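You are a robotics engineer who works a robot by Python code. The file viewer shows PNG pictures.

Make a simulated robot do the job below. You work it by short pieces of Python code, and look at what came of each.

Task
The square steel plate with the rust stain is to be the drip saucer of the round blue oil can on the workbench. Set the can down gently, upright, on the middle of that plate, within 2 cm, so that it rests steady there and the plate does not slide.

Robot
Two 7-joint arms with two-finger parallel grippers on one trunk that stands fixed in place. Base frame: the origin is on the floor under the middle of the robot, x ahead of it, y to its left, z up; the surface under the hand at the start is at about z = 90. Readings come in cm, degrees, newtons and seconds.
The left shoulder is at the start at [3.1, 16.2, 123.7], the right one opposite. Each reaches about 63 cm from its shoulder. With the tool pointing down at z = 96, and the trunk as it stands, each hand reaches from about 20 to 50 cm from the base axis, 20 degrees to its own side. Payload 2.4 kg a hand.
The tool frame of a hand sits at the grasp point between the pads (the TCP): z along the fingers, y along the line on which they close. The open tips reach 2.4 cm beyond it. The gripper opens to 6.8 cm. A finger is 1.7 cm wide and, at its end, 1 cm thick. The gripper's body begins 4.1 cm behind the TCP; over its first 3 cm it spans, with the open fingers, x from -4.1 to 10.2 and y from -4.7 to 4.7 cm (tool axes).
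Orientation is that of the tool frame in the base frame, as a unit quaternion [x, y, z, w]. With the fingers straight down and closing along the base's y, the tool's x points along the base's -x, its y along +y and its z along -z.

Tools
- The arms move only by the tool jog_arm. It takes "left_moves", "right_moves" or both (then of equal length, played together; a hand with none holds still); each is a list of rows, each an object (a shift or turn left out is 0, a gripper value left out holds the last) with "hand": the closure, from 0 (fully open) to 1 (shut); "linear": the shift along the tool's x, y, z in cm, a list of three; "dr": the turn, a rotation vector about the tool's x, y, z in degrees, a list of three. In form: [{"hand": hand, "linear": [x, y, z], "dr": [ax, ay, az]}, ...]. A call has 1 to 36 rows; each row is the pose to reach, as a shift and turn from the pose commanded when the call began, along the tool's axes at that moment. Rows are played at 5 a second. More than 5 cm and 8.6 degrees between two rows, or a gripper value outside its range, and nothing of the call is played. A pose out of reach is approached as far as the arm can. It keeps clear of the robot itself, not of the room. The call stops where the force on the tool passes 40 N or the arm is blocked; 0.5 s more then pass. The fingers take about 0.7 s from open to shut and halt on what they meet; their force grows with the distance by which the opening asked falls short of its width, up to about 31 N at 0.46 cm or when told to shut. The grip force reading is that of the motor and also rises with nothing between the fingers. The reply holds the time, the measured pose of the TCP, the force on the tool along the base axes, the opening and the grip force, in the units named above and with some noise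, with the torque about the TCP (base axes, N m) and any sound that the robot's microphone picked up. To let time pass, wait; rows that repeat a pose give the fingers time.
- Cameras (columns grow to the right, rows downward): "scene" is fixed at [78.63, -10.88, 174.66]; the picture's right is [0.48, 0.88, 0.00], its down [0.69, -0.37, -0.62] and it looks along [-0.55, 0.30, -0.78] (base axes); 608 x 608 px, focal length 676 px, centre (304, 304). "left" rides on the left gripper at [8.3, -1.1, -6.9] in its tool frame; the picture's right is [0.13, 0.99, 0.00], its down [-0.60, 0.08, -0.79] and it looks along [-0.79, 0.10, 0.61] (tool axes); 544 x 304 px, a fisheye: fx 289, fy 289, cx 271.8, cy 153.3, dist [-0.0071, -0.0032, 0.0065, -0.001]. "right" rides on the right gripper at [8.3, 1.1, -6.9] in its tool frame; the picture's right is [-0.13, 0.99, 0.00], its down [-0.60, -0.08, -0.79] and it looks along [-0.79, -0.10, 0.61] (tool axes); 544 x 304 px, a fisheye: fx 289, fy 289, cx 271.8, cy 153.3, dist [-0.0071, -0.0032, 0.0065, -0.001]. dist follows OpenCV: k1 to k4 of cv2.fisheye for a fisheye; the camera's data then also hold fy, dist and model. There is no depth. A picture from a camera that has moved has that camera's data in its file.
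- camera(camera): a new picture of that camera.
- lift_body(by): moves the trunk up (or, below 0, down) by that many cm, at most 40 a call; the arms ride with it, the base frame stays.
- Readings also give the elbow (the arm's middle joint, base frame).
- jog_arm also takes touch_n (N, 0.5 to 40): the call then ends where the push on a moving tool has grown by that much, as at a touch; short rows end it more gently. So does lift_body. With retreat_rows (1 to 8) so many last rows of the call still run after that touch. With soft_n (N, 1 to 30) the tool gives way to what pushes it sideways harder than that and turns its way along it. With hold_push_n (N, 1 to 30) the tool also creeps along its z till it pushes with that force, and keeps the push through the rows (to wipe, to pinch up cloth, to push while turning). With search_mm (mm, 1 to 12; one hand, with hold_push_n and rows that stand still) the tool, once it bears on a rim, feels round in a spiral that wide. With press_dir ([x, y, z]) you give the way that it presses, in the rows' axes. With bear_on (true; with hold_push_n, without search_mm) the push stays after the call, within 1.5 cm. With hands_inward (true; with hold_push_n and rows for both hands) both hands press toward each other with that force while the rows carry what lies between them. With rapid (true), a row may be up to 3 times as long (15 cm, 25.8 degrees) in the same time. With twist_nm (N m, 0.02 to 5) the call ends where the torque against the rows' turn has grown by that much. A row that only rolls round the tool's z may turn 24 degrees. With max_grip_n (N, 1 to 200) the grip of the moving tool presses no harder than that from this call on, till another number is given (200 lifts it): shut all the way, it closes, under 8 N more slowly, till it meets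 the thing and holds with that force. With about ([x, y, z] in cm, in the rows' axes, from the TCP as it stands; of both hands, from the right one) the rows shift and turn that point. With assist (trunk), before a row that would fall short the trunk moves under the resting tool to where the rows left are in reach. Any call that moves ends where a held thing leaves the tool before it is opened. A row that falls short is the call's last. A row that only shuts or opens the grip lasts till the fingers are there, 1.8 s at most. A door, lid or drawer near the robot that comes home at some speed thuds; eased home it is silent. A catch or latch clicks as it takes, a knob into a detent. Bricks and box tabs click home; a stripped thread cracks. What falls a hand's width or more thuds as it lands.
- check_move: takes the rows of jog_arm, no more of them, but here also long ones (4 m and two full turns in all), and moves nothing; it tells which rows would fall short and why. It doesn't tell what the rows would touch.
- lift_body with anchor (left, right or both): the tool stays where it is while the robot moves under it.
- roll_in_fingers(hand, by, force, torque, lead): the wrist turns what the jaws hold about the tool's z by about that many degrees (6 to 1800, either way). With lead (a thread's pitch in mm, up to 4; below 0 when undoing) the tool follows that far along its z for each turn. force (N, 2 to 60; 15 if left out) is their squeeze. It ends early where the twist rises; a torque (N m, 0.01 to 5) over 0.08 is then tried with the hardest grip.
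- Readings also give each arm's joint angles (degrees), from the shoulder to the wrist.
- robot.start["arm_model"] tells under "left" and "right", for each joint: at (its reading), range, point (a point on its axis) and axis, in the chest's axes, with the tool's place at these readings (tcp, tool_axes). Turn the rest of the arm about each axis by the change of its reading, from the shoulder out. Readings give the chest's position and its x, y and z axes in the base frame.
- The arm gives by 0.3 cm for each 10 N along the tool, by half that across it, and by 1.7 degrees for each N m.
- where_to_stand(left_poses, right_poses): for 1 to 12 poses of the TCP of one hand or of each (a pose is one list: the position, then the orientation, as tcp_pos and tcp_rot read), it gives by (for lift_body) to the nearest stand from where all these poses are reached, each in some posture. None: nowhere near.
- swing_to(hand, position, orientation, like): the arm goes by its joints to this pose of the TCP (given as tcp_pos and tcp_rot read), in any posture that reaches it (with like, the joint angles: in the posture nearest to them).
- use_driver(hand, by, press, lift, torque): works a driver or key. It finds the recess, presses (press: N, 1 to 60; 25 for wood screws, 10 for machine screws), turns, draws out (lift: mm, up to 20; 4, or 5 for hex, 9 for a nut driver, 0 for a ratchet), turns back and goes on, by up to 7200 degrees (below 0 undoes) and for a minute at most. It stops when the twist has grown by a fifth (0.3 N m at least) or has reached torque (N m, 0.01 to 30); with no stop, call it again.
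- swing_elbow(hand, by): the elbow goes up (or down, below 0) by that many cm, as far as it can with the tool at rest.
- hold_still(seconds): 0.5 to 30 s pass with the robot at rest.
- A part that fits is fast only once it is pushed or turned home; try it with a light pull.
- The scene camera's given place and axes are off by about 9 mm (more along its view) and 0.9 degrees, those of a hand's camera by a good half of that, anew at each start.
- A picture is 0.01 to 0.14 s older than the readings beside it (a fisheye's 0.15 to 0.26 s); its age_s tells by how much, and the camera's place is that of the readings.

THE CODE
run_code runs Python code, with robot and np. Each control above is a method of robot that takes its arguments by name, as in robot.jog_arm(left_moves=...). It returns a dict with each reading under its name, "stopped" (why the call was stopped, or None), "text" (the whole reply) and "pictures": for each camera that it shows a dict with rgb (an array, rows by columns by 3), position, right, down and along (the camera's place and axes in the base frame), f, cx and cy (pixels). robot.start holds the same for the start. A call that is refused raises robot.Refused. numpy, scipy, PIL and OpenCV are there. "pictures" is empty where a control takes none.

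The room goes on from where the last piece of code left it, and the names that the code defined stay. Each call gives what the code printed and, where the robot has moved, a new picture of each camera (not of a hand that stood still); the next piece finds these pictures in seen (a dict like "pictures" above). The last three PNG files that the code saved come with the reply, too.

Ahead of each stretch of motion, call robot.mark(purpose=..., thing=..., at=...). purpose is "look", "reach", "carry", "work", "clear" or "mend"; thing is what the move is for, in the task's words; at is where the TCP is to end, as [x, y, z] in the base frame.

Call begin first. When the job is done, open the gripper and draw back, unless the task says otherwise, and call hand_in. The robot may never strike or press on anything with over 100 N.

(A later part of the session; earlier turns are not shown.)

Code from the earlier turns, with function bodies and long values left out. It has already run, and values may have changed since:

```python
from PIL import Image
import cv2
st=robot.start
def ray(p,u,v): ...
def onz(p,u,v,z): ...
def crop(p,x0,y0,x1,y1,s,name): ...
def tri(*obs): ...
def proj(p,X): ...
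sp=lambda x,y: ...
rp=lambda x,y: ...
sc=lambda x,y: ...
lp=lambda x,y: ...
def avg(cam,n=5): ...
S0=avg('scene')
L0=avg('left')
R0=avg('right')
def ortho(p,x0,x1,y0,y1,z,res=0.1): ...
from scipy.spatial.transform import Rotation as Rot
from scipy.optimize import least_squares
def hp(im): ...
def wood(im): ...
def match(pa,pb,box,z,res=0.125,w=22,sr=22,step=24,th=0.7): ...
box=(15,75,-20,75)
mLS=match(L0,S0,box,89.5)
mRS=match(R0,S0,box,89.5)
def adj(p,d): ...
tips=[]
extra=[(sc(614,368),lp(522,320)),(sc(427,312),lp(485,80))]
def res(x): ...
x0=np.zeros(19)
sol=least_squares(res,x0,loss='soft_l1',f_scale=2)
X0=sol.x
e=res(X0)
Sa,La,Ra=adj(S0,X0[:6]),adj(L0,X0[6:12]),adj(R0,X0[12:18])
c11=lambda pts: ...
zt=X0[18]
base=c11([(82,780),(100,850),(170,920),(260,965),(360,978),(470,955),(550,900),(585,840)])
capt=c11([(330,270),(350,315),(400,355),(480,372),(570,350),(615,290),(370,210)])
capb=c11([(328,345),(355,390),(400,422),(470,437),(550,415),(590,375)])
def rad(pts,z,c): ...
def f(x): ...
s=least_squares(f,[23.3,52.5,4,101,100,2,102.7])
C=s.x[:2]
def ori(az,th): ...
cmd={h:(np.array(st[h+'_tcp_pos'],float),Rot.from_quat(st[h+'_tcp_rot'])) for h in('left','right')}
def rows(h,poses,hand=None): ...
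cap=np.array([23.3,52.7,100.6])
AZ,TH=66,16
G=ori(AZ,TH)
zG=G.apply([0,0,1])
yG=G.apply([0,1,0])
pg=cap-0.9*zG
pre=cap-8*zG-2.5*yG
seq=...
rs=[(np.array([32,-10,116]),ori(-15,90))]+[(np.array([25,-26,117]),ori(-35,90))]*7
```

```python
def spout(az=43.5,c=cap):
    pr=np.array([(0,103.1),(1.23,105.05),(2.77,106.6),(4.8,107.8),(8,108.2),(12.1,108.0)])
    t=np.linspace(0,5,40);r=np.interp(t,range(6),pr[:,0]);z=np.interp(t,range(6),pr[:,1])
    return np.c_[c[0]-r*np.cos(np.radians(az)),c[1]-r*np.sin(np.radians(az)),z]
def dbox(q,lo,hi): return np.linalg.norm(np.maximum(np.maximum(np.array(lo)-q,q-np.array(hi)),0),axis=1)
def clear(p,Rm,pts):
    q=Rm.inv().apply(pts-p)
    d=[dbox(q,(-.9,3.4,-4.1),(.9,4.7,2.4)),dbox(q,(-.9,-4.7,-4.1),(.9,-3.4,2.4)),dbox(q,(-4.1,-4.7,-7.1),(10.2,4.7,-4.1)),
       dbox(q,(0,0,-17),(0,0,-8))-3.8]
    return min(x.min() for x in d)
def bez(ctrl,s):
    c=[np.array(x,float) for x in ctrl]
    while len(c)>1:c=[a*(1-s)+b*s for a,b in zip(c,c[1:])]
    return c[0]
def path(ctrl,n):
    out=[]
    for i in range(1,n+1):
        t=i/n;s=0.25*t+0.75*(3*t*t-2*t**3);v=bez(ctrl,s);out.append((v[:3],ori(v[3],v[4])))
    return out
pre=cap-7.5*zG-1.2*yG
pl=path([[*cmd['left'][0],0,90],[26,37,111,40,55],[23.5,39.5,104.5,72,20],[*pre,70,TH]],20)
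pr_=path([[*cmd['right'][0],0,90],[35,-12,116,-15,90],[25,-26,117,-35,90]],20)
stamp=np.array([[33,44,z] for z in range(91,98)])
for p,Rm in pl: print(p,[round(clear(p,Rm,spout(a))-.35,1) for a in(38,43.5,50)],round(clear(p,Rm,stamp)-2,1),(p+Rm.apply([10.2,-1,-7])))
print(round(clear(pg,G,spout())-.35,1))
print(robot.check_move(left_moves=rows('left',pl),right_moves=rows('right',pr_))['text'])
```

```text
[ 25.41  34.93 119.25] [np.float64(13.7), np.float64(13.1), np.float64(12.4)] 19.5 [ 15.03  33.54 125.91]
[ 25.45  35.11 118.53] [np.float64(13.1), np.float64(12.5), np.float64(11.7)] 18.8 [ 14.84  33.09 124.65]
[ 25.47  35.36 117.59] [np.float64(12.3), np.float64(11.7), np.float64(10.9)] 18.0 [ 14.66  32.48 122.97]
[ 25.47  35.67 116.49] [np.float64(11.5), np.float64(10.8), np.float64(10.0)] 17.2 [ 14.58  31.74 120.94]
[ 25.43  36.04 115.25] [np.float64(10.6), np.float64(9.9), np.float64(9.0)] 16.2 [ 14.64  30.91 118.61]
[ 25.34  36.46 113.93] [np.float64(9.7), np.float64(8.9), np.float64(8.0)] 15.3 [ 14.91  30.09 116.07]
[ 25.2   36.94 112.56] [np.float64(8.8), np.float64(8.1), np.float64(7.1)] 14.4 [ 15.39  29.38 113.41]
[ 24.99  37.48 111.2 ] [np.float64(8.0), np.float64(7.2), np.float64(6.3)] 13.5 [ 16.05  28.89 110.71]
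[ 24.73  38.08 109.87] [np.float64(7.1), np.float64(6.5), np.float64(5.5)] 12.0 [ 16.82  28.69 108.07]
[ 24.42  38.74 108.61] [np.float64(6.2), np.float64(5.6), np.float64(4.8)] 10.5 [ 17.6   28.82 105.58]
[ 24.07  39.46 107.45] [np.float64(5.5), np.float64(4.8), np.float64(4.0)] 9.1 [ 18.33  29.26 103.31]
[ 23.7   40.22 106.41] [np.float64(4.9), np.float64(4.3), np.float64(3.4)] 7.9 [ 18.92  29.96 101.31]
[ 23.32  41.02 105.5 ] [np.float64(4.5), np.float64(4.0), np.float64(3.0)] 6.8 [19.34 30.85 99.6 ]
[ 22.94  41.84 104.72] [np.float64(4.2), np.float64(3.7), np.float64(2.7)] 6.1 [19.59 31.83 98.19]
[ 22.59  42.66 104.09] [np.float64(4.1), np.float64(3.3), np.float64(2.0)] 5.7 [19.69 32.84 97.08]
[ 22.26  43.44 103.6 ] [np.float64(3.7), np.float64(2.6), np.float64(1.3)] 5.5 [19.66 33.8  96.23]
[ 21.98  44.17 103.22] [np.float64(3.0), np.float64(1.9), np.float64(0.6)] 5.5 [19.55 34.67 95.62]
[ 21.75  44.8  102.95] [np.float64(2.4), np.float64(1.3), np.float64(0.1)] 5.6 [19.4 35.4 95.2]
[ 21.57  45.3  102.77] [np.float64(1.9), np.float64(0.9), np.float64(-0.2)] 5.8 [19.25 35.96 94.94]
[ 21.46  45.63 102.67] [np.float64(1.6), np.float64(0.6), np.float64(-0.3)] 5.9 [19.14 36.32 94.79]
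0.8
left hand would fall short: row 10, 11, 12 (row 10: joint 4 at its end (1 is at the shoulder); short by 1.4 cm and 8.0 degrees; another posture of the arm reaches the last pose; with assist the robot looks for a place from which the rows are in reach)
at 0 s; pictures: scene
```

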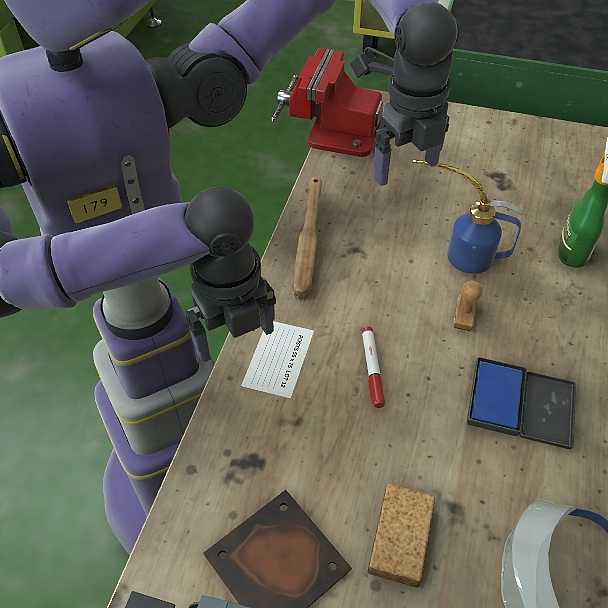

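```python
fw=np.array([np.cos(np.radians(AZ)),np.sin(np.radians(AZ)),0])
pre=cap-7*fw-1.8*yG+[0,0,1.0]
pl=path([[*cmd['left'][0],0,90],[27,39,110,30,65],[25.5,41.5,103,70,25],[*pre,71,TH]],20)
for p,Rm in pl: print(p,[float(round(clear(p,Rm,spout(a))-.35,1)) for a in(38,43.5,50)],round(clear(p,Rm,stamp)-2,1),(p+Rm.apply([10.2,-1,-7])),round(np.linalg.norm(p+Rm.apply([0,0,-16.6])-[3.1,16.2,123.7]),1))
def steps(h,ps):
    a=[cmd[h]]+ps
    return max(np.linalg.norm(b[0]-c[0]) for b,c in zip(a,a[1:])),max(np.degrees((b[1].inv()*c[1]).magnitude()) for b,c in zip(a,a[1:]))
print(steps('left',pl),steps('right',pr_))
print(robot.check_move(left_moves=rows('left',pl),right_moves=rows('right',pr_))['text'])
```

```text
[ 25.46  35.03 119.2 ] [13.6, 13.0, 12.3] 19.4 [ 15.13  33.74 125.96] 31.4
[ 25.58  35.38 118.4 ] [12.9, 12.3, 11.6] 18.6 [ 15.07  33.6  124.75] 30.9
[ 25.72  35.82 117.36] [12.1, 11.5, 10.7] 17.6 [ 15.02  33.37 123.15] 30.1
[ 25.85  36.34 116.13] [11.1, 10.5, 9.7] 16.5 [ 15.02  33.04 121.2 ] 29.2
[ 25.96  36.92 114.76] [10.1, 9.5, 8.7] 15.3 [ 15.11  32.59 118.95] 28.0
[ 26.02  37.55 113.31] [9.1, 8.4, 7.7] 14.1 [ 15.34  32.07 116.46] 26.7
[ 26.03  38.2  111.81] [8.2, 7.3, 6.4] 12.9 [ 15.75  31.54 113.8 ] 25.2
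[ 25.97  38.87 110.33] [7.5, 6.6, 5.4] 11.9 [ 16.34  31.07 111.06] 23.8
[ 25.83  39.55 108.89] [6.8, 6.1, 4.8] 10.3 [ 17.08  30.77 108.33] 22.7
[ 25.62  40.24 107.54] [6.0, 5.5, 4.5] 8.7 [ 17.91  30.69 105.7 ] 22.0
[ 25.34  40.92 106.31] [5.4, 5.0, 4.1] 7.2 [ 18.72  30.87 103.26] 21.8
[ 25.    41.59 105.22] [5.0, 4.6, 3.7] 5.9 [ 19.45  31.3  101.06] 22.1
[ 24.61  42.26 104.28] [4.8, 4.3, 3.2] 4.9 [20.01 31.92 99.17] 22.7
[ 24.18  42.9  103.5 ] [4.6, 3.7, 2.6] 4.2 [20.38 32.67 97.59] 23.5
[ 23.74  43.51 102.88] [4.1, 3.2, 2.0] 3.9 [20.55 33.46 96.33] 24.4
[ 23.31  44.08 102.41] [3.7, 2.7, 1.6] 3.9 [20.56 34.23 95.37] 25.1
[ 22.91  44.59 102.06] [3.3, 2.3, 1.2] 4.1 [20.45 34.93 94.67] 25.7
[ 22.55  45.02 101.83] [2.9, 2.0, 1.1] 4.4 [20.27 35.51 94.19] 26.1
[ 22.28  45.36 101.68] [2.7, 1.8, 1.0] 4.7 [20.08 35.95 93.89] 26.3
[ 22.1   45.57 101.6 ] [2.5, 1.7, 0.9] 4.8 [19.94 36.23 93.72] 26.5
(np.float64(1.6317043667381645), np.float64(8.55641340006329)) (np.float64(2.250294387126787), np.float64(2.429288417968745))
every row is in reach
at 0 s; pictures: scene
```

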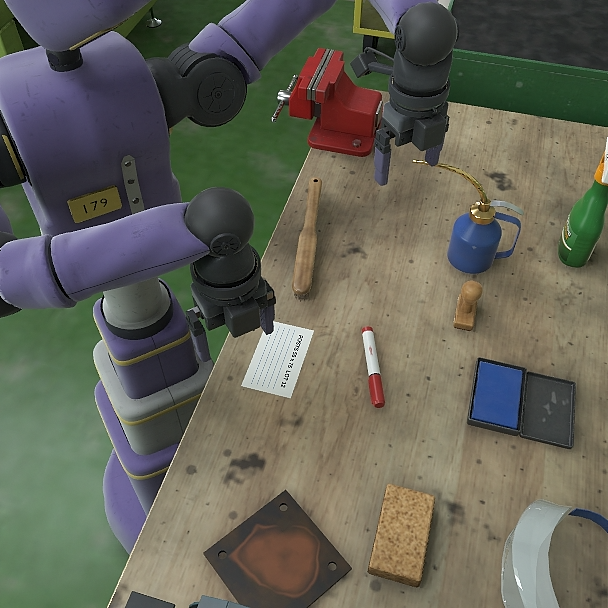

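```python
pl=path([[*cmd['left'][0],0,90],[27,39,110,30,65],[25.5,41.5,103,70,25],[*pre,71,TH]],22)
pr_=path([[*cmd['right'][0],0,90],[35,-12,116,-15,90],[25,-26,117,-35,90]],22)
t=robot.check_move(left_moves=rows('left',pl),right_moves=rows('right',pr_))['text'];print(t)
if t.startswith('every'):
    robot.mark(purpose='reach',thing='round blue oil can',at=[float(v) for v in pre])
    r=robot.jog_arm(left_moves=rows('left',pl,0),right_moves=rows('right',pr_));print(r['text'])
    cmd['left']=pl[-1];cmd['right']=pr_[-1]
```

```text
every row is in reach
t: 5.5
left_tcp_pos: [21.8, 45.22, 101.76]
left_tcp_rot: [-0.463, 0.652, 0.346, 0.491]
left_wrist_force: [0.4, 0.1, -0.1]
left_ft_torque: [0.03, 0.01, 0.0]
left_gripper_width: 6.8
left_grip_force: 0.0
left_joint angles: [24.2, 91.7, -74.7, 125.0, -4.7, -98.8, 138.9]
left_elbow: [4.71, 40.46, 122.09]
right_tcp_pos: [24.79, -26.09, 117.05]
right_tcp_rot: [0.298, 0.955, 0.002, 0.001]
right_wrist_force: [0.1, -1.4, 0.6]
right_ft_torque: [0.04, -0.01, -0.02]
right_gripper_width: 6.8
right_grip_force: 0.0
right_joint angles: [103.2, 82.2, -74.8, 126.2, -73.0, 109.4, -98.1]
right_elbow: [8.41, -39.66, 125.52]
left joints allow a turn about the tool's z of: [310.0, -30.0]
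right joints allow a turn about the tool's z of: [270.0, -70.0]
trunk travel left (down, up): [-45.0, 39.9]
chest position: [1.49, 0.04, 123.93]
chest axes: [[0.9989, 0.0, -0.0465], [0.0, 1.0, -0.0003], [0.0465, 0.0003, 0.9989]]
at 5 s; pictures: scene, right, left
```

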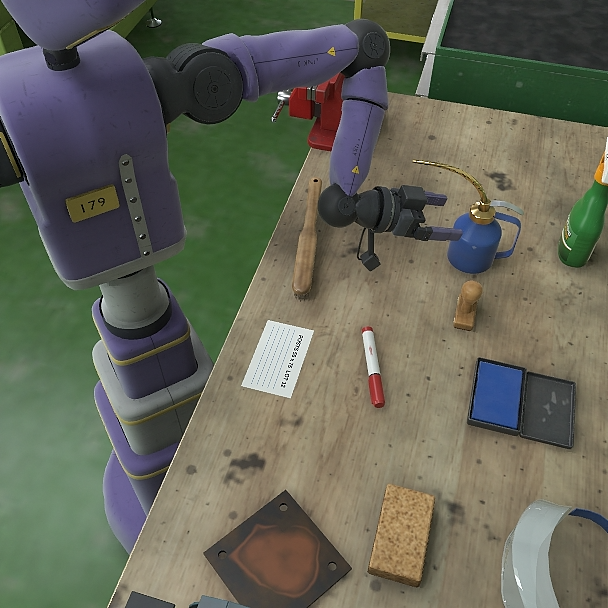

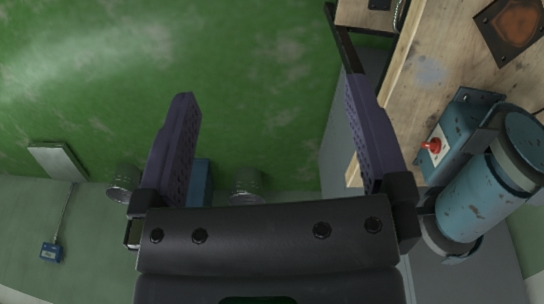

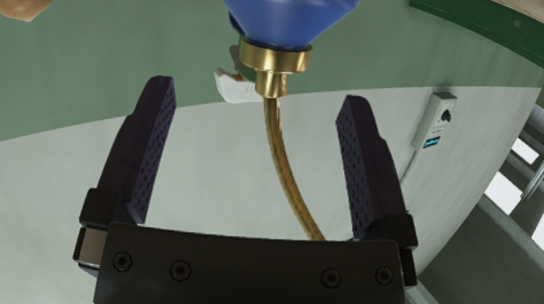

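```python
from PIL import ImageDraw
L1=avg('left',3);S1=avg('scene',3)
rr=robot.camera(camera='left');print(rr['text'])
print(L1['position'],seen['left']['position'])
L1a=adj(L1,X0[6:12]);S1a=adj(S1,X0[:6])
def circ(c,z,r,n=48):
    a=np.linspace(0,2*np.pi,n);return np.c_[c[0]+r*np.cos(a),c[1]+r*np.sin(a),np.full(n,z)]
def over(p,b,s,name,sets):
    im=Image.fromarray(np.asarray(p['rgb']).astype('uint8')).crop(b).resize(((b[2]-b[0])*s,(b[3]-b[1])*s),Image.BICUBIC);d=ImageDraw.Draw(im)
    for X in sets:
        for u,v in (proj(p,X)+.5-b[:2])*s: d.ellipse((u-1.5,v-1.5,u+1.5,v+1.5),fill=(255,0,0))
    im.save(name)
def fing(r,w=3.4):
    pts=[[x,y,z] for x in(-.85,.85) for y in(-w,w) for z in np.linspace(-4,2.4,9)]
    return np.array(r['left_tcp_pos'])+Rot.from_quat(r['left_tcp_rot']).apply(pts)
mod=[circ(C,99.96,1.95),circ(C,101.14,1.95),circ(C,102.9,.8,16),spout(43.5,C),fing(r)]
over(L1a,(120,0,420,250),4,'l.png',mod)
over(S1a,(380,150,530,280),7,'s.png',mod)
crop(L1,220,10,330,110,9,'lc.png')
```

```text
taken
[19.91 36.51 95.64] [19.91 36.51 95.64]
at 5 s; pictures: l.png, s.png, lc.png
```

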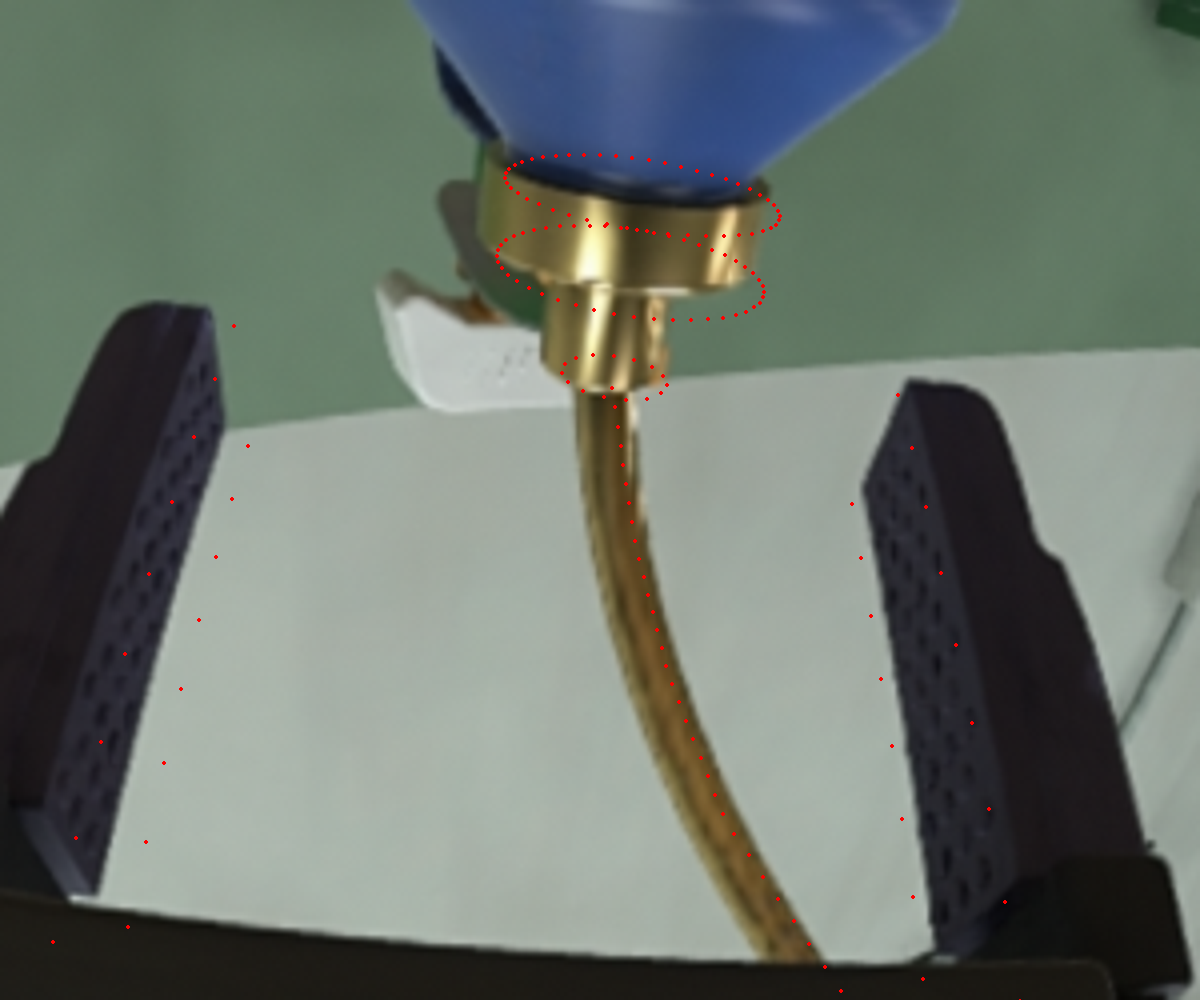

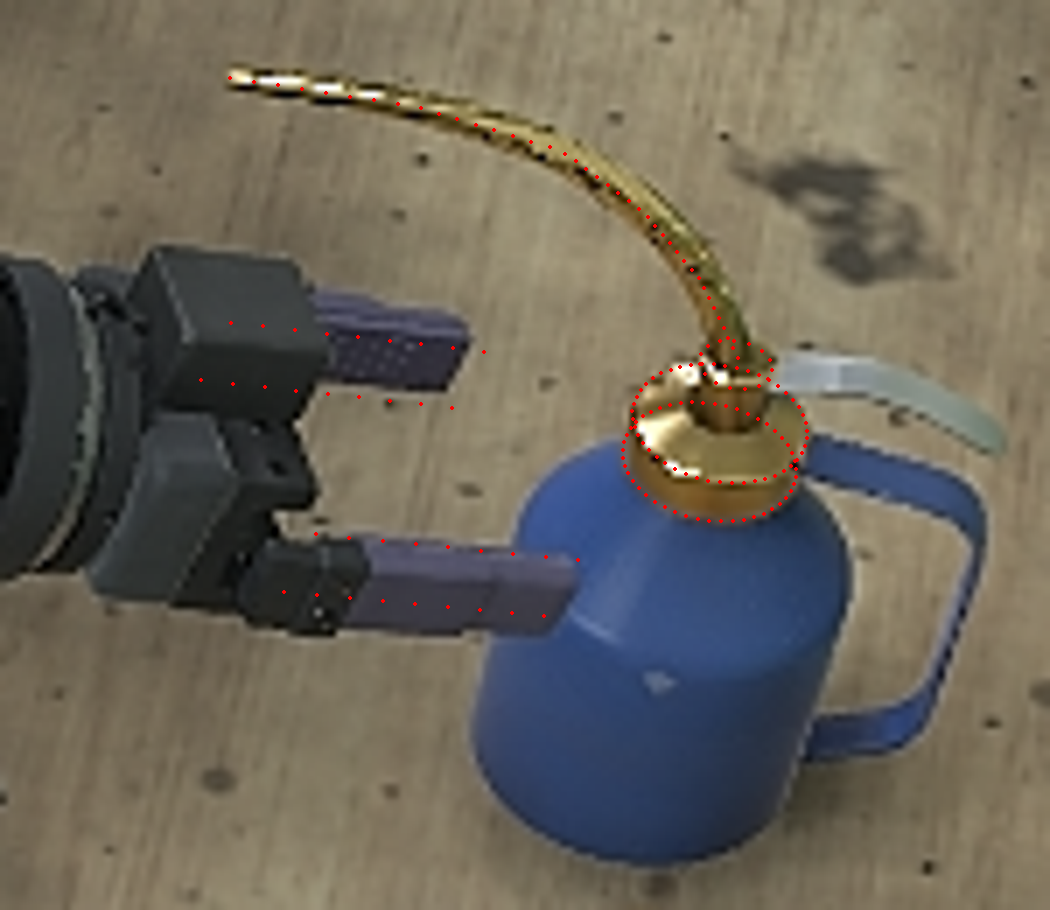

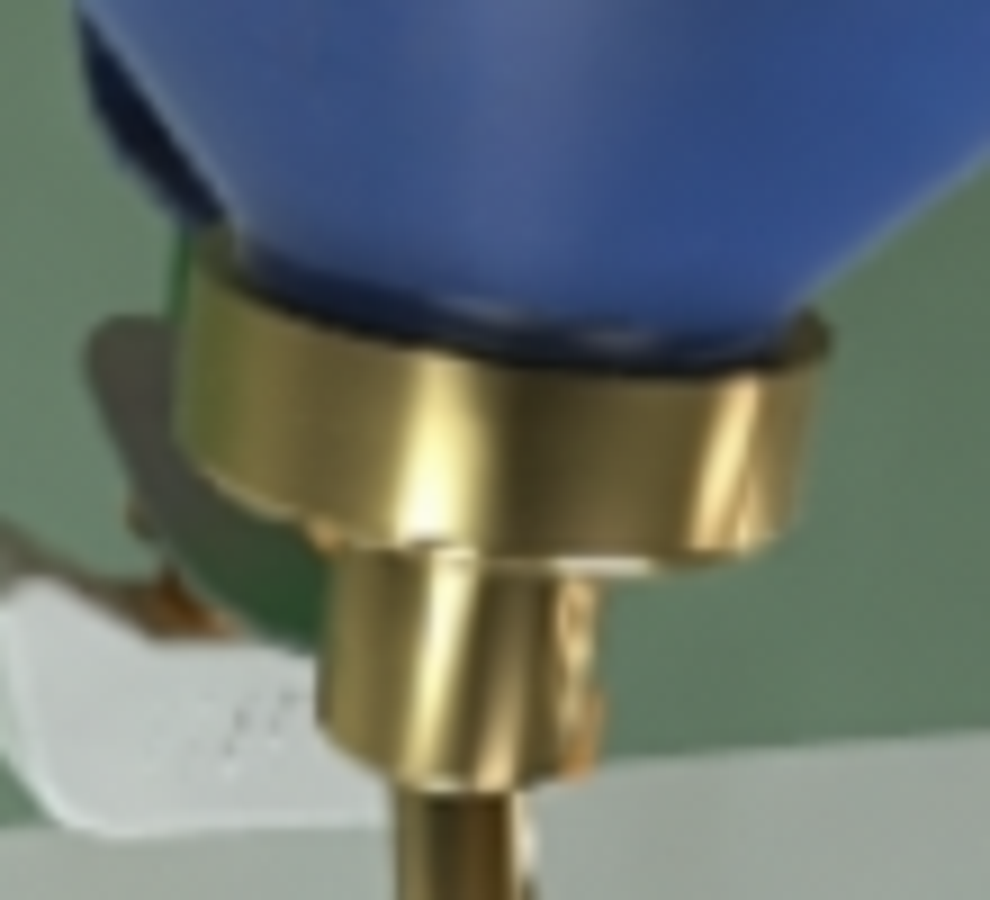

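```python
c9=lambda pts:np.array(pts)/9+[220,10]-.5
c4=lambda pts:np.array(pts)/4+[120,0]-.5
c7=lambda pts:np.array(pts)/7+[380,150]-.5
Lb=c9([(195,255),(250,300),(350,340),(480,368),(620,381),(750,375),(830,345)])
Lt=c9([(175,440),(230,490),(380,548),(500,568),(620,575),(740,560),(800,520)])
T1=(np.array(r['left_tcp_pos']),Rot.from_quat(r['left_tcp_rot']))
W=lambda q:T1[0]+T1[1].apply(q)
def cd(p,X,uvs):
    P_=proj(p,X);a=P_[:-1];b=P_[1:];out=[]
    for u in uvs:
        t=np.clip(((u-a)*(b-a)).sum(1)/((b-a)**2).sum(1),0,1);q=a+(b-a)*t[:,None];d=np.linalg.norm(q-u,axis=1);i=d.argmin()
        e1=b[i]-a[i];e2=u-a[i];out.append(d[i]*np.sign(e1[0]*e2[1]-e1[1]*e2[0]))
    return np.array(out)
def res2(x):
    e=list(res(x[:19]));s=adj(S0,x[:6]);l=adj(L1,x[6:12]);c=x[19:21];zb,zt_,rc,rb,hw,tz,fy=x[21:28]
    e+=list(cd(s,circ(c,zb,rc,90),capb)/.5)+list(cd(s,circ(c,zt_,rc,90),capt)/.5)+list(cd(s,circ(c,x[18]+.15,rb,90),base)/.5)
    e+=list(cd(l,circ(c,zb,rc,90),Lb)/1)+list(cd(l,circ(c,zt_,rc,90),Lt)/1)
    e+=list(((proj(l,W([[hw,-fy,tz],[-hw,-fy,tz],[hw,fy,tz],[-hw,fy,tz]]))-c4([(209,307),(226,425),(908,379),(862,488)]))/1).ravel())
    e+=list(((proj(s,W([[hw,fy,tz],[-hw,fy,tz],[-hw,-fy,tz]]))-c7([(447,392),(472,343),(579,560)]))/.8).ravel())
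    e+=[(hw-.8)/.1,(tz-2.4)/.07,(fy-3.4)/.05]
    return np.array(e)
sol=least_squares(res2,np.r_[X0,C,99.9,101.1,1.95,3.84,.8,2.4,3.4],loss='soft_l1',f_scale=2);X1=sol.x
print(X1);print(res2(X1)[-52:])
Sb,Lb0,Rb=adj(S0,X1[:6]),adj(L0,X1[6:12]),adj(R0,X1[12:18])
cs=[tri((Sb,*sp(*a)[1:]),(Rb,*rp(*b)[1:])) for a,b in [((478,97),(578,104)),((66,414),(122,246)),((810,491),(694,462))]]
print(cs,(cs[1][0]+cs[2][0])/2)
print(np.degrees((ori(71,TH).inv()*T1[1]).as_rotvec()))
```

```text
[  0.24  -0.48   0.31   0.36   0.62   0.52   0.52   0.05   0.62  -0.07
   0.15  -0.45  -0.01   0.51  -0.9    0.09   0.02   0.35  90.2   23.52
  52.66  99.88 101.06   1.98   3.89   0.81   2.42   3.52]
[-1.31 -0.42  0.42  0.4  -0.63 -0.08  0.56  0.43  0.49 -0.45 -1.26  0.63
 -0.84 -1.16  0.43  0.54  0.92  0.32 -0.74 -0.74  0.63 -0.2   0.37 -0.21
 -0.31 -0.01  0.55 -0.11 -0.45  0.23 -0.18 -0.05 -0.02  0.1  -0.65  0.59
  0.34  0.13  0.36 -0.21 -0.02 -0.03 -0.32 -0.3   0.62  0.67 -0.18 -0.99
 -0.31  0.13  0.29  2.37]
[(array([45.14,  5.5 , 90.64]), [0.01, 0.01]), (array([47.49, -7.18, 90.67]), [0.07, 0.07]), (array([57.98,  7.76, 90.72]), [0.02, 0.02])] [52.73  0.29 90.69]
[ 0.43  0.18 -0.08]
at 5 s; pictures: none, as the robot has not moved
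```

```python
cmd['left']=T1
cap=np.array([23.52,52.66,100.62]);pg=cap-0.9*zG
pl=path([[*T1[0],71,TH],[*(pg-2.5*fw+[0,0,.3]),67,TH],[*pg,AZ,TH]],8)
print([float(round(clear(p,Rm,spout(44,cap))-.35,1)) for p,Rm in pl],pg)
t=robot.check_move(left_moves=rows('left',pl))['text'];print(t)
if t.startswith('every'):
    robot.mark(purpose='reach',thing='round blue oil can',at=[float(v) for v in pg])
    r=robot.jog_arm(left_moves=rows('left',pl,0));print(r['text'])
    cmd['left']=pl[-1]
    S2=adj(avg('scene',2),X1[:6]);crop(S2,380,150,530,280,7,'s.png')
```

```text
[1.2, 0.9, 0.6, 0.6, 0.8, 1.0, 0.9, 0.8] [ 23.17  51.87 100.87]
every row is in reach
t: 7.4
left_tcp_pos: [23.16, 52.02, 100.7]
left_tcp_rot: [-0.434, 0.668, 0.331, 0.506]
left_wrist_force: [-0.3, -0.4, 0.1]
left_ft_torque: [-0.03, 0.0, 0.02]
left_gripper_width: 6.8
left_grip_force: 0.0
left_joint angles: [22.7, 94.8, -75.2, 109.0, -8.6, -77.7, 141.8]
left_elbow: [3.83, 40.17, 123.56]
right_tcp_pos: [24.81, -26.04, 117.04]
right_tcp_rot: [0.298, 0.955, 0.001, 0.001]
right_wrist_force: [0.0, -0.3, -0.4]
right_ft_torque: [-0.03, 0.0, 0.01]
right_gripper_width: 6.8
right_grip_force: 0.1
right_joint angles: [103.2, 82.1, -74.8, 126.2, -73.0, 109.4, -98.1]
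right_elbow: [8.41, -39.66, 125.52]
left joints allow a turn about the tool's z of: [310.0, -30.0]
trunk travel left (down, up): [-45.0, 39.9]
chest position: [1.51, 0.08, 123.93]
chest axes: [[0.9989, 0.0, -0.0466], [0.0, 1.0, -0.0007], [0.0466, 0.0007, 0.9989]]
at 7 s; pictures: scene, left, s.png
```

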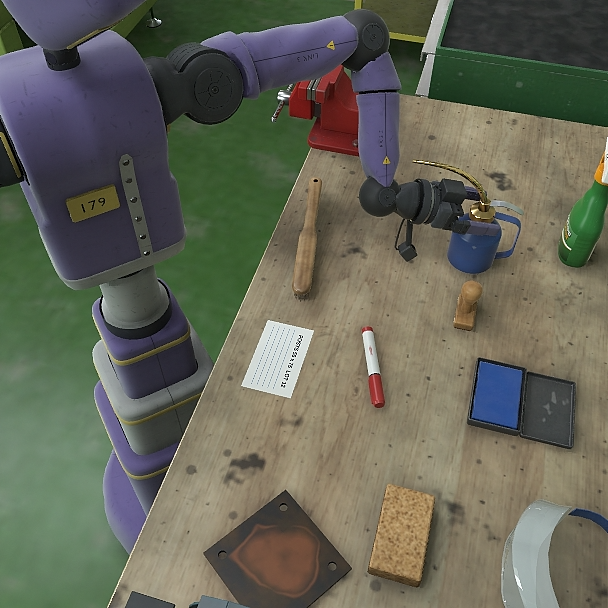

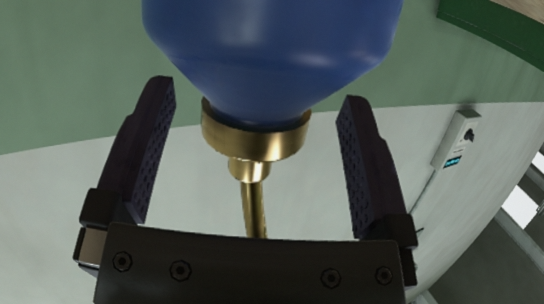

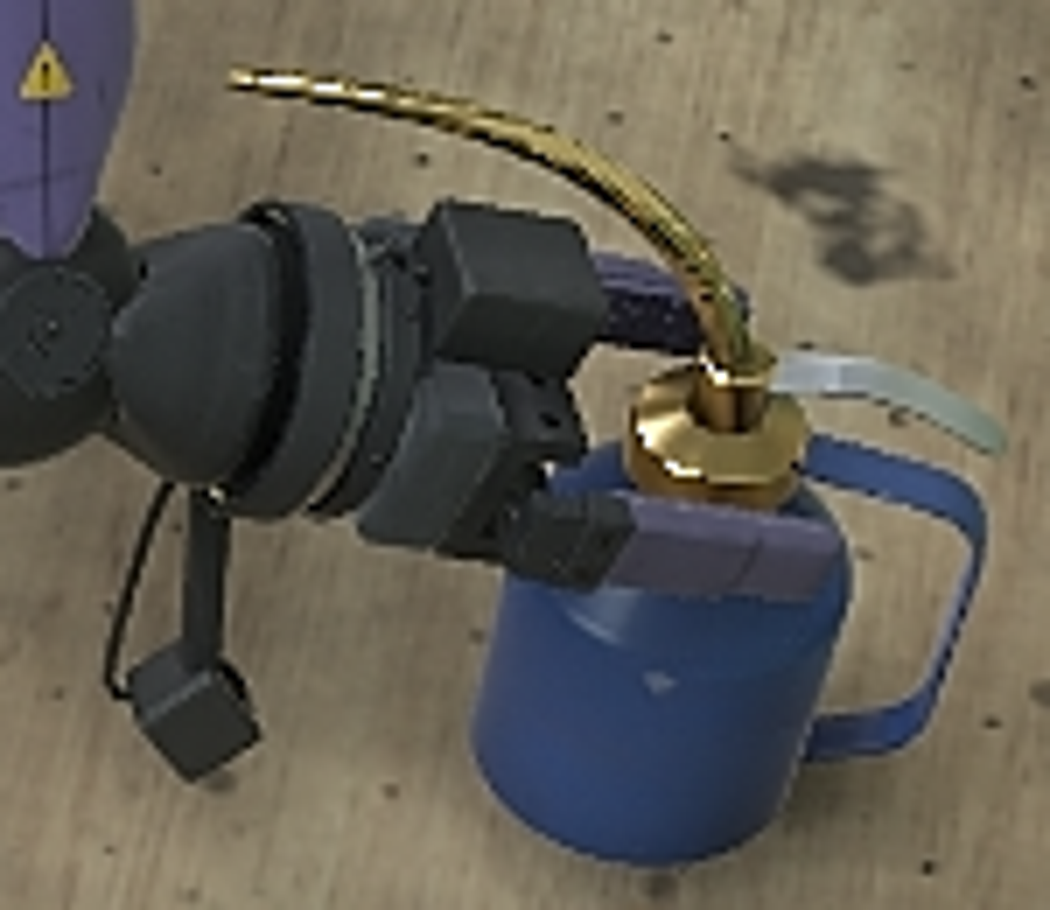

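```python
Lpre=seen['left']
p1=pg+[0,0,0.12]
robot.mark(purpose='reach',thing='round blue oil can',at=[float(v) for v in pg])
mv=rows('left',[(p1,G)]*3)
for m,h in zip(mv,(0.22,0.4,1.0)): m['hand']=h
r=robot.jog_arm(left_moves=mv);print(r['text'])
cmd['left']=(p1,G)
Tg=(np.array(r['left_tcp_pos']),Rot.from_quat(r['left_tcp_rot']))
S2=adj(avg('scene',2),X1[:6]);crop(S2,380,150,530,280,7,'s.png')
```

```text
t: 8.2
left_tcp_pos: [23.23, 52.16, 100.85]
left_tcp_rot: [-0.434, 0.669, 0.33, 0.504]
left_wrist_force: [1.9, -0.3, 0.1]
left_mean force: [0.61, -0.18, -0.18]
left_ft_torque: [0.01, -0.02, -0.01]
left_gripper_width: 3.91
left_grip_force: 30.9
left_joint angles: [22.8, 95.1, -75.1, 109.2, -8.3, -77.6, 141.5]
left_elbow: [3.84, 40.55, 123.68]
right_tcp_pos: [24.83, -26.06, 117.03]
right_tcp_rot: [0.298, 0.955, 0.001, 0.001]
right_wrist_force: [0.3, -0.2, 0.4]
right_mean force: [0.29, 0.16, 0.3]
right_ft_torque: [-0.02, 0.02, 0.03]
right_gripper_width: 6.8
right_grip_force: 0.2
right_joint angles: [103.2, 82.1, -74.8, 126.2, -73.0, 109.4, -98.1]
right_elbow: [8.41, -39.66, 125.52]
left joints allow a turn about the tool's z of: [310.0, -30.0]
trunk travel left (down, up): [-45.0, 39.9]
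chest position: [1.36, 0.14, 123.82]
chest axes: [[0.9989, -0.0001, -0.047], [0.0001, 1.0, -0.0005], [0.047, 0.0005, 0.9989]]
at 8 s; pictures: scene, left, s.png
```

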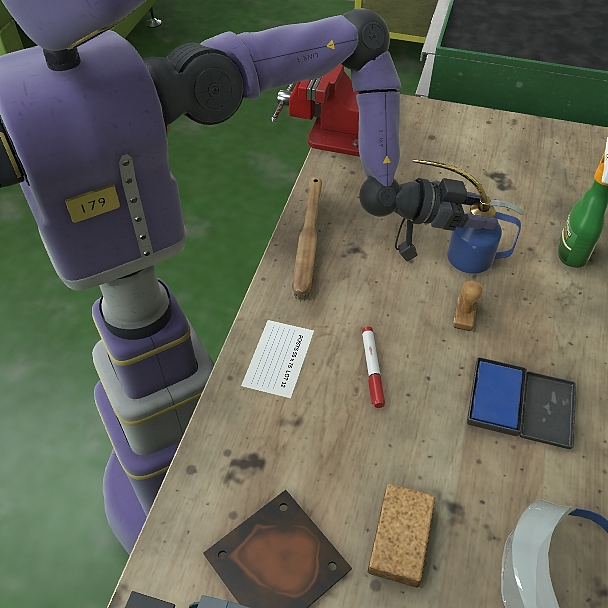

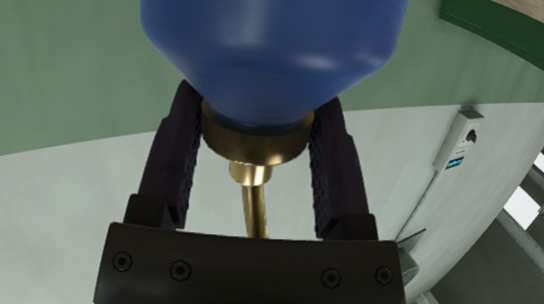

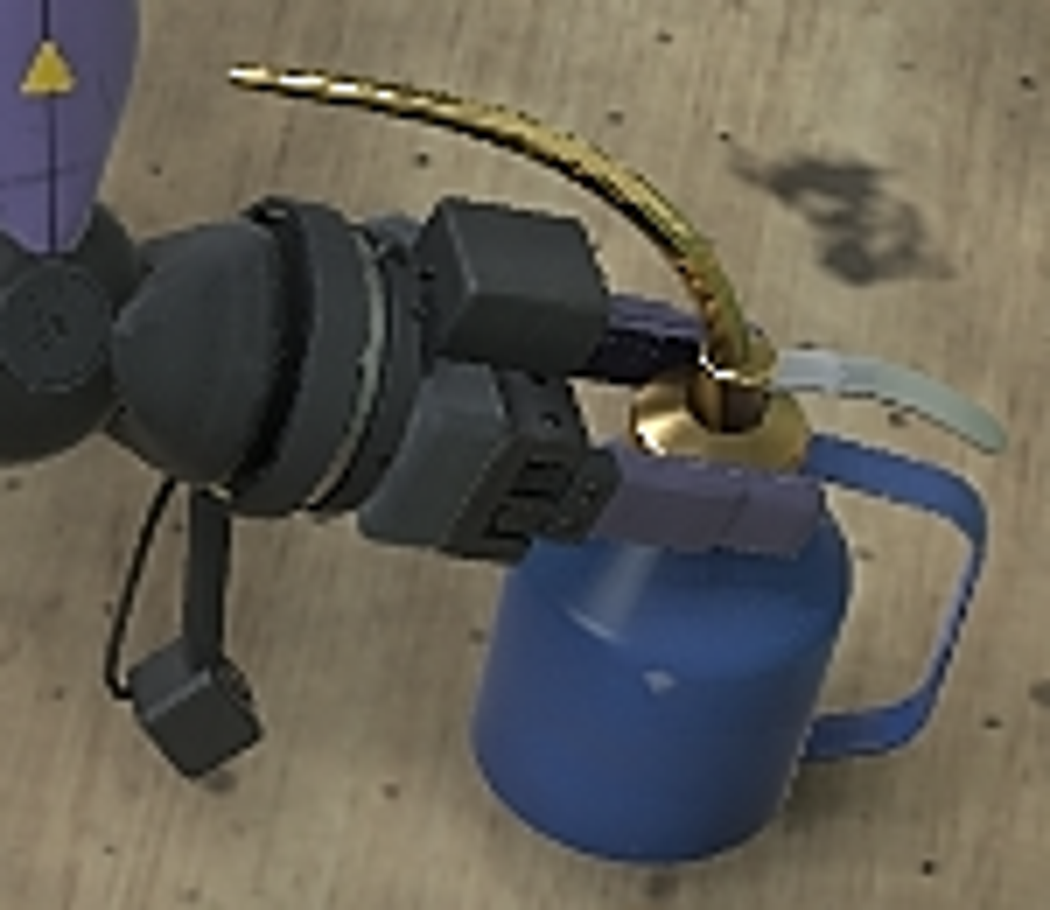

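```python
Lg=avg('left',2)
R1=adj(avg('right',2),X1[12:18])
print('guard face',tri((Lb0,105/3,550/3),(R1,525,142)))
print('plate corners from the right cam',[onz(R1,u,v,90.7) for u,v in[(473,18),(500,68)]])
PL=np.array([52.73,0.29,90.7]);zt=X1[18]
base_t=Tg[1].inv().apply(np.array([23.52,52.68,zt])-Tg[0]);print(base_t)
AP=-8;GP=ori(AP,TH)
pp=PL-GP.apply(base_t);print(pp)
cmd['left']=(Tg[0],G)
a=Tg[0]
ctrl=[[*a,AZ,TH],[*(a+[0,0,10]),AZ,TH],[*(a+[0,-1,15]),AZ,TH],[40,36,111,40,TH],[pp[0]-2,pp[1]+8,110,2,TH],[*(pp+[0,0,9]),AP,TH],[*(pp+[0,0,1.8]),AP,TH]]
pl=path(ctrl,34)
for p,Rm in pl[::2]:
    b=p+Rm.apply(base_t);print(b,round(np.linalg.norm(b[:2]-[33.2,44]),1))
print(steps('left',pl))
fp=np.array([np.cos(np.radians(AP)),np.sin(np.radians(AP)),0])
print(robot.check_move(left_moves=rows('left',pl+[(pp,GP),(pp-14*fp+[0,0,2],GP)]))['text'])
```

```text
guard face (array([ 62.18,  -8.02, 104.59]), [0.18, 0.18])
plate corners from the right cam [array([47.4 , -7.29, 90.7 ]), array([60.27, -4.74, 90.7 ])]
[10.08 -0.1   3.48]
[ 52.18   0.47 101.35]
[23.55 52.64 90.75] 13.0
[23.57 52.6  92.4 ] 12.9
[23.7  52.41 94.52] 12.7
[24.18 51.81 96.74] 11.9
[25.32 50.41 98.71] 10.2
[ 27.36  47.81 100.16] 7.0
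[ 30.39  43.71 100.97] 2.8
[ 34.23  38.07 101.17] 6.0
[ 38.48  31.22 100.9 ] 13.8
[ 42.63  23.82 100.34] 22.3
[46.22 16.67 99.62] 30.3
[48.99 10.52 98.78] 37.0
[50.86  5.87 97.8 ] 42.0
[51.95  2.83 96.65] 45.2
[52.48  1.18 95.34] 47.0
[52.68  0.48 94.01] 47.7
[52.73  0.3  92.89] 47.9
(np.float64(4.202319692948178), np.float64(5.3046406609699694))
every row is in reach
at 8 s; pictures: scene
```

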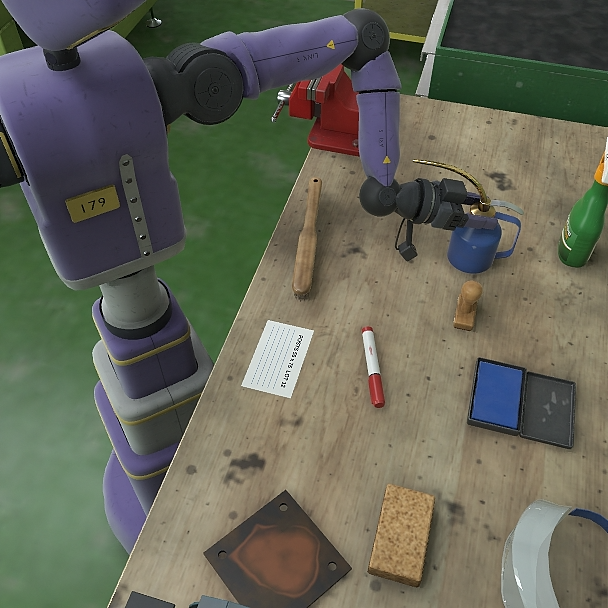

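```python
ctrl[3]=[37,34,112,40,TH]
pl=path(ctrl,36)
t=robot.check_move(left_moves=rows('left',pl))['text'];print(t,steps('left',pl))
if t.startswith('every'):
    robot.mark(purpose='carry',thing='round blue oil can',at=[float(v) for v in pp])
    r=robot.jog_arm(left_moves=rows('left',pl));print(r['text'])
    cmd['left']=pl[-1]
    T2=(np.array(r['left_tcp_pos']),Rot.from_quat(r['left_tcp_rot']))
    b=T2[0]+T2[1].apply(base_t);print(b)
    S3=adj(avg('scene',3),X1[:6])
    over(S3,(170,420,370,608),5,'s.png',[circ(b,b[2],3.87),circ(b,b[2]+10.86,1.97),PL[None]])
```

```text
every row is in reach (np.float64(3.9682827702695844), np.float64(5.0149381910188575))
t: 15.9
left_tcp_pos: [52.51, 0.13, 103.02]
left_tcp_rot: [0.055, 0.799, -0.036, 0.598]
left_wrist_force: [0.0, 0.3, -3.5]
left_ft_torque: [0.0, 0.05, -0.02]
left_gripper_width: 3.91
left_grip_force: 31.1
left_joint angles: [53.1, 13.9, -68.3, 77.4, -18.0, -50.4, 75.3]
left_elbow: [22.14, 19.55, 109.35]
right_tcp_pos: [24.79, -26.33, 116.9]
right_tcp_rot: [0.298, 0.955, 0.002, 0.0]
right_wrist_force: [-0.1, -0.2, -0.1]
right_ft_torque: [-0.03, 0.04, -0.01]
right_gripper_width: 6.8
right_grip_force: 0.0
right_joint angles: [103.4, 82.4, -74.5, 126.8, -72.5, 109.6, -97.7]
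right_elbow: [8.38, -39.87, 125.5]
left joints allow a turn about the tool's z of: [310.0, -150.0]
trunk travel left (down, up): [-45.0, 39.9]
chest position: [1.63, -0.1, 123.64]
chest axes: [[0.9988, 0.0001, -0.049], [0.0, 1.0, 0.0017], [0.049, -0.0017, 0.9988]]
[53.    0.06 92.37]
at 16 s; pictures: scene, left, s.png
```

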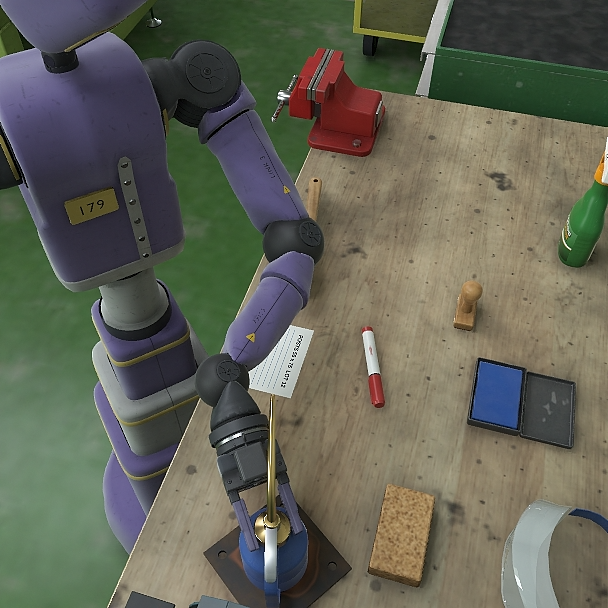

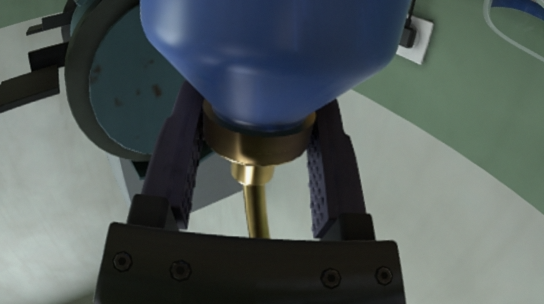

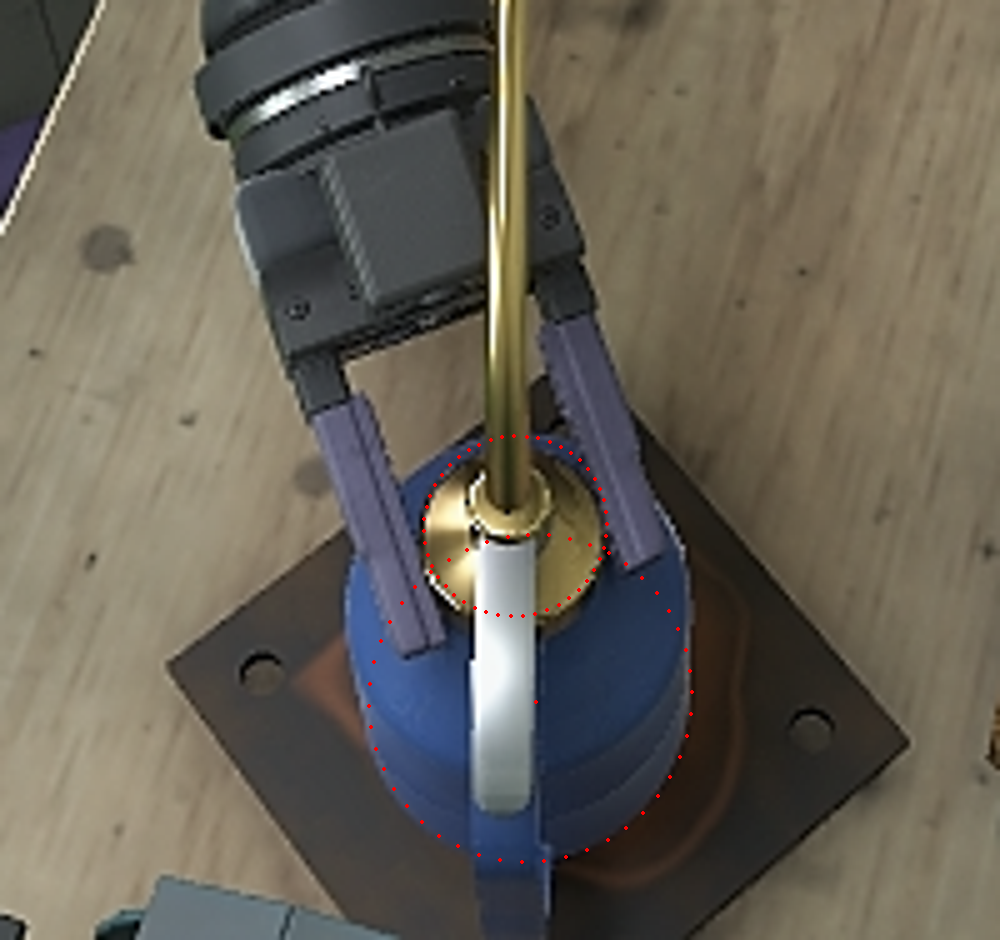

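```python
p0=cmd['left'][0]
dz=[.3,.65,.95,1.2,1.38,1.52,1.64,1.75,1.85,1.95,2.05,2.15]
k=[.3,.7,1]+[1]*9
pl=[(p0+np.array([-.27*a,.32*a,-d]),GP) for a,d in zip(k,dz)]
robot.mark(purpose='carry',thing='round blue oil can',at=[float(v) for v in pp])
r=robot.jog_arm(left_moves=rows('left',pl),touch_n=3.0);print(r['text'])
T3=(np.array(r['left_tcp_pos']),Rot.from_quat(r['left_tcp_rot']))
b=T3[0]+T3[1].apply(base_t);print(b)
S3=adj(avg('scene',2),X1[:6])
over(S3,(170,420,370,608),5,'s.png',[circ(PL,PL[2],3.87),np.array([c[0] for c in cs])])
```

```text
t: 17.9
left_tcp_pos: [52.15, 0.68, 101.66]
left_tcp_rot: [0.056, 0.798, -0.037, 0.599]
left_wrist_force: [-0.3, 0.5, -2.9]
left_ft_torque: [-0.03, 0.0, 0.01]
left_gripper_width: 3.91
left_grip_force: 30.8
left_joint angles: [52.0, 14.7, -69.6, 76.5, -20.2, -49.1, 78.3]
left_elbow: [21.78, 19.8, 109.02]
right_tcp_pos: [24.82, -26.33, 116.89]
right_tcp_rot: [0.298, 0.955, 0.002, 0.0]
right_wrist_force: [0.3, 0.0, -0.1]
right_ft_torque: [-0.01, 0.04, -0.01]
right_gripper_width: 6.8
right_grip_force: 0.1
right_joint angles: [103.4, 82.3, -74.5, 126.7, -72.6, 109.6, -97.7]
right_elbow: [8.38, -39.87, 125.5]
left joints allow a turn about the tool's z of: [310.0, -150.0]
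trunk travel left (down, up): [-45.0, 39.9]
chest position: [1.65, -0.09, 123.62]
chest axes: [[0.9988, 0.0001, -0.0491], [0.0, 1.0, 0.0016], [0.0491, -0.0016, 0.9988]]
stopped in row 8 (left hand): the force on the tool changed by as much as was asked; the commanded pose now lies on the row's line, as far along as the tool got
[52.67  0.6  91.01]
at 18 s; pictures: scene, left, s.png
```

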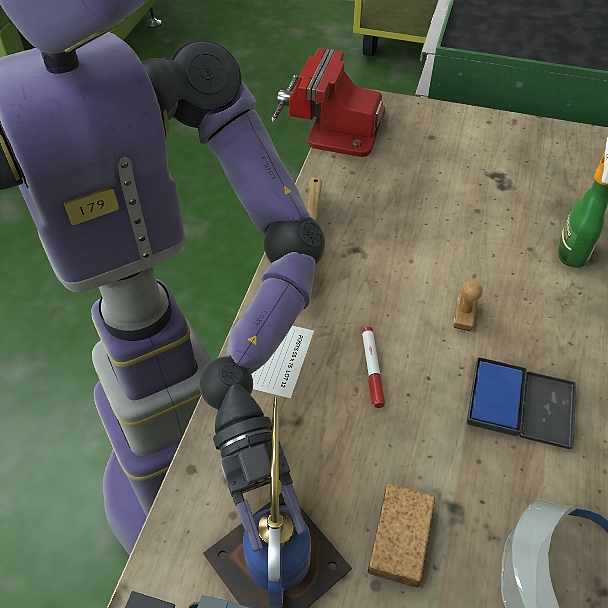

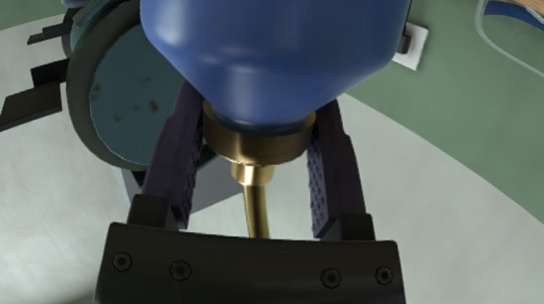

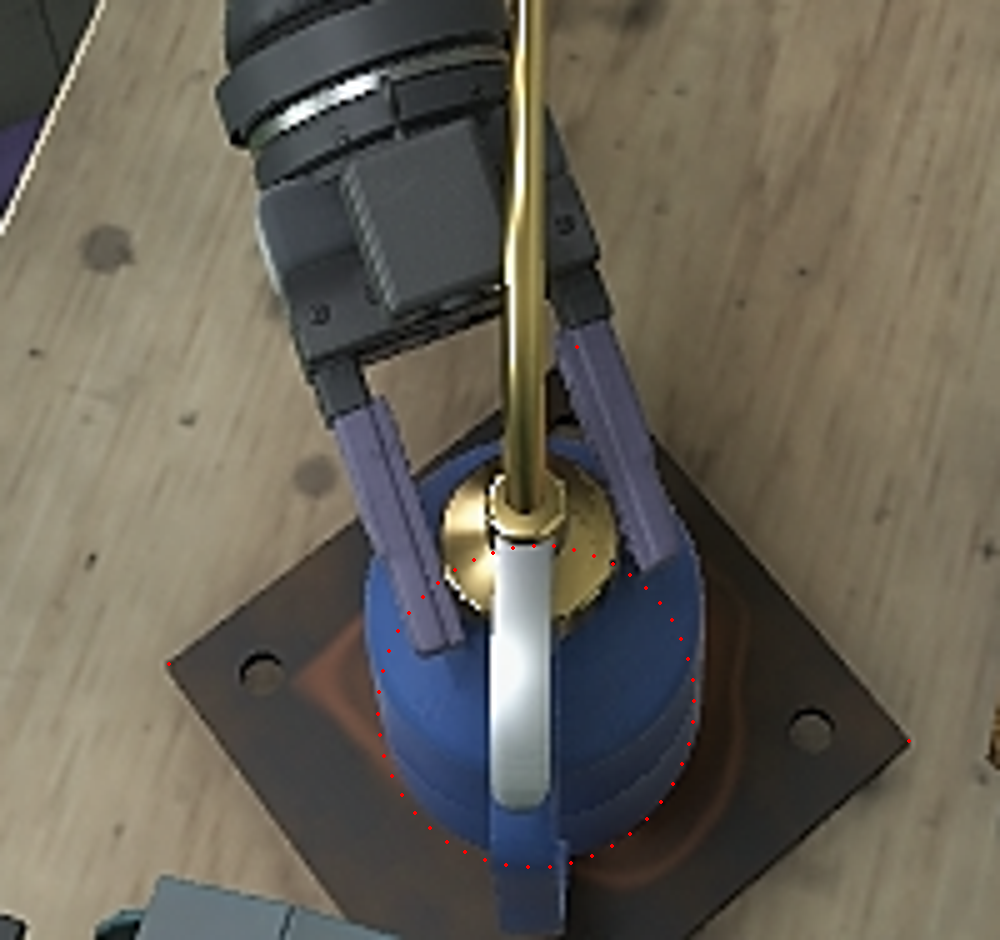

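```python
cmd['left']=(T3[0],GP)
pl=[(T3[0]-[0,0,d],GP) for d in(.1,.18,.25,.25,.25)]
robot.mark(purpose='carry',thing='round blue oil can',at=[float(v) for v in pl[-1][0]])
r=robot.jog_arm(left_moves=rows('left',pl));print(r['text'])
cmd['left']=pl[-1]
```

```text
t: 19.0
left_tcp_pos: [52.15, 0.72, 101.55]
left_tcp_rot: [0.055, 0.797, -0.036, 0.6]
left_wrist_force: [-1.1, 1.6, 4.9]
left_mean force: [-1.67, 2.21, 4.75]
left_ft_torque: [0.04, -0.11, 0.05]
left_gripper_width: 3.91
left_grip_force: 30.8
left_joint angles: [51.9, 14.1, -69.5, 75.5, -21.0, -48.6, 78.7]
left_elbow: [21.78, 19.79, 109.09]
right_tcp_pos: [24.76, -26.3, 116.9]
right_tcp_rot: [0.298, 0.955, 0.002, 0.0]
right_wrist_force: [0.0, 0.1, 0.1]
right_mean force: [0.14, -0.3, 0.36]
right_ft_torque: [0.0, 0.01, 0.02]
right_gripper_width: 6.8
right_grip_force: 0.2
right_joint angles: [103.3, 82.2, -74.7, 126.3, -72.8, 109.5, -98.0]
right_elbow: [8.91, -39.35, 125.48]
left joints allow a turn about the tool's z of: [310.0, -150.0]
trunk travel left (down, up): [-45.0, 39.9]
chest position: [1.36, -0.13, 123.81]
chest axes: [[0.9989, 0.0002, -0.0472], [-0.0002, 1.0, 0.0011], [0.0472, -0.0011, 0.9989]]
at 19 s; pictures: scene
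```

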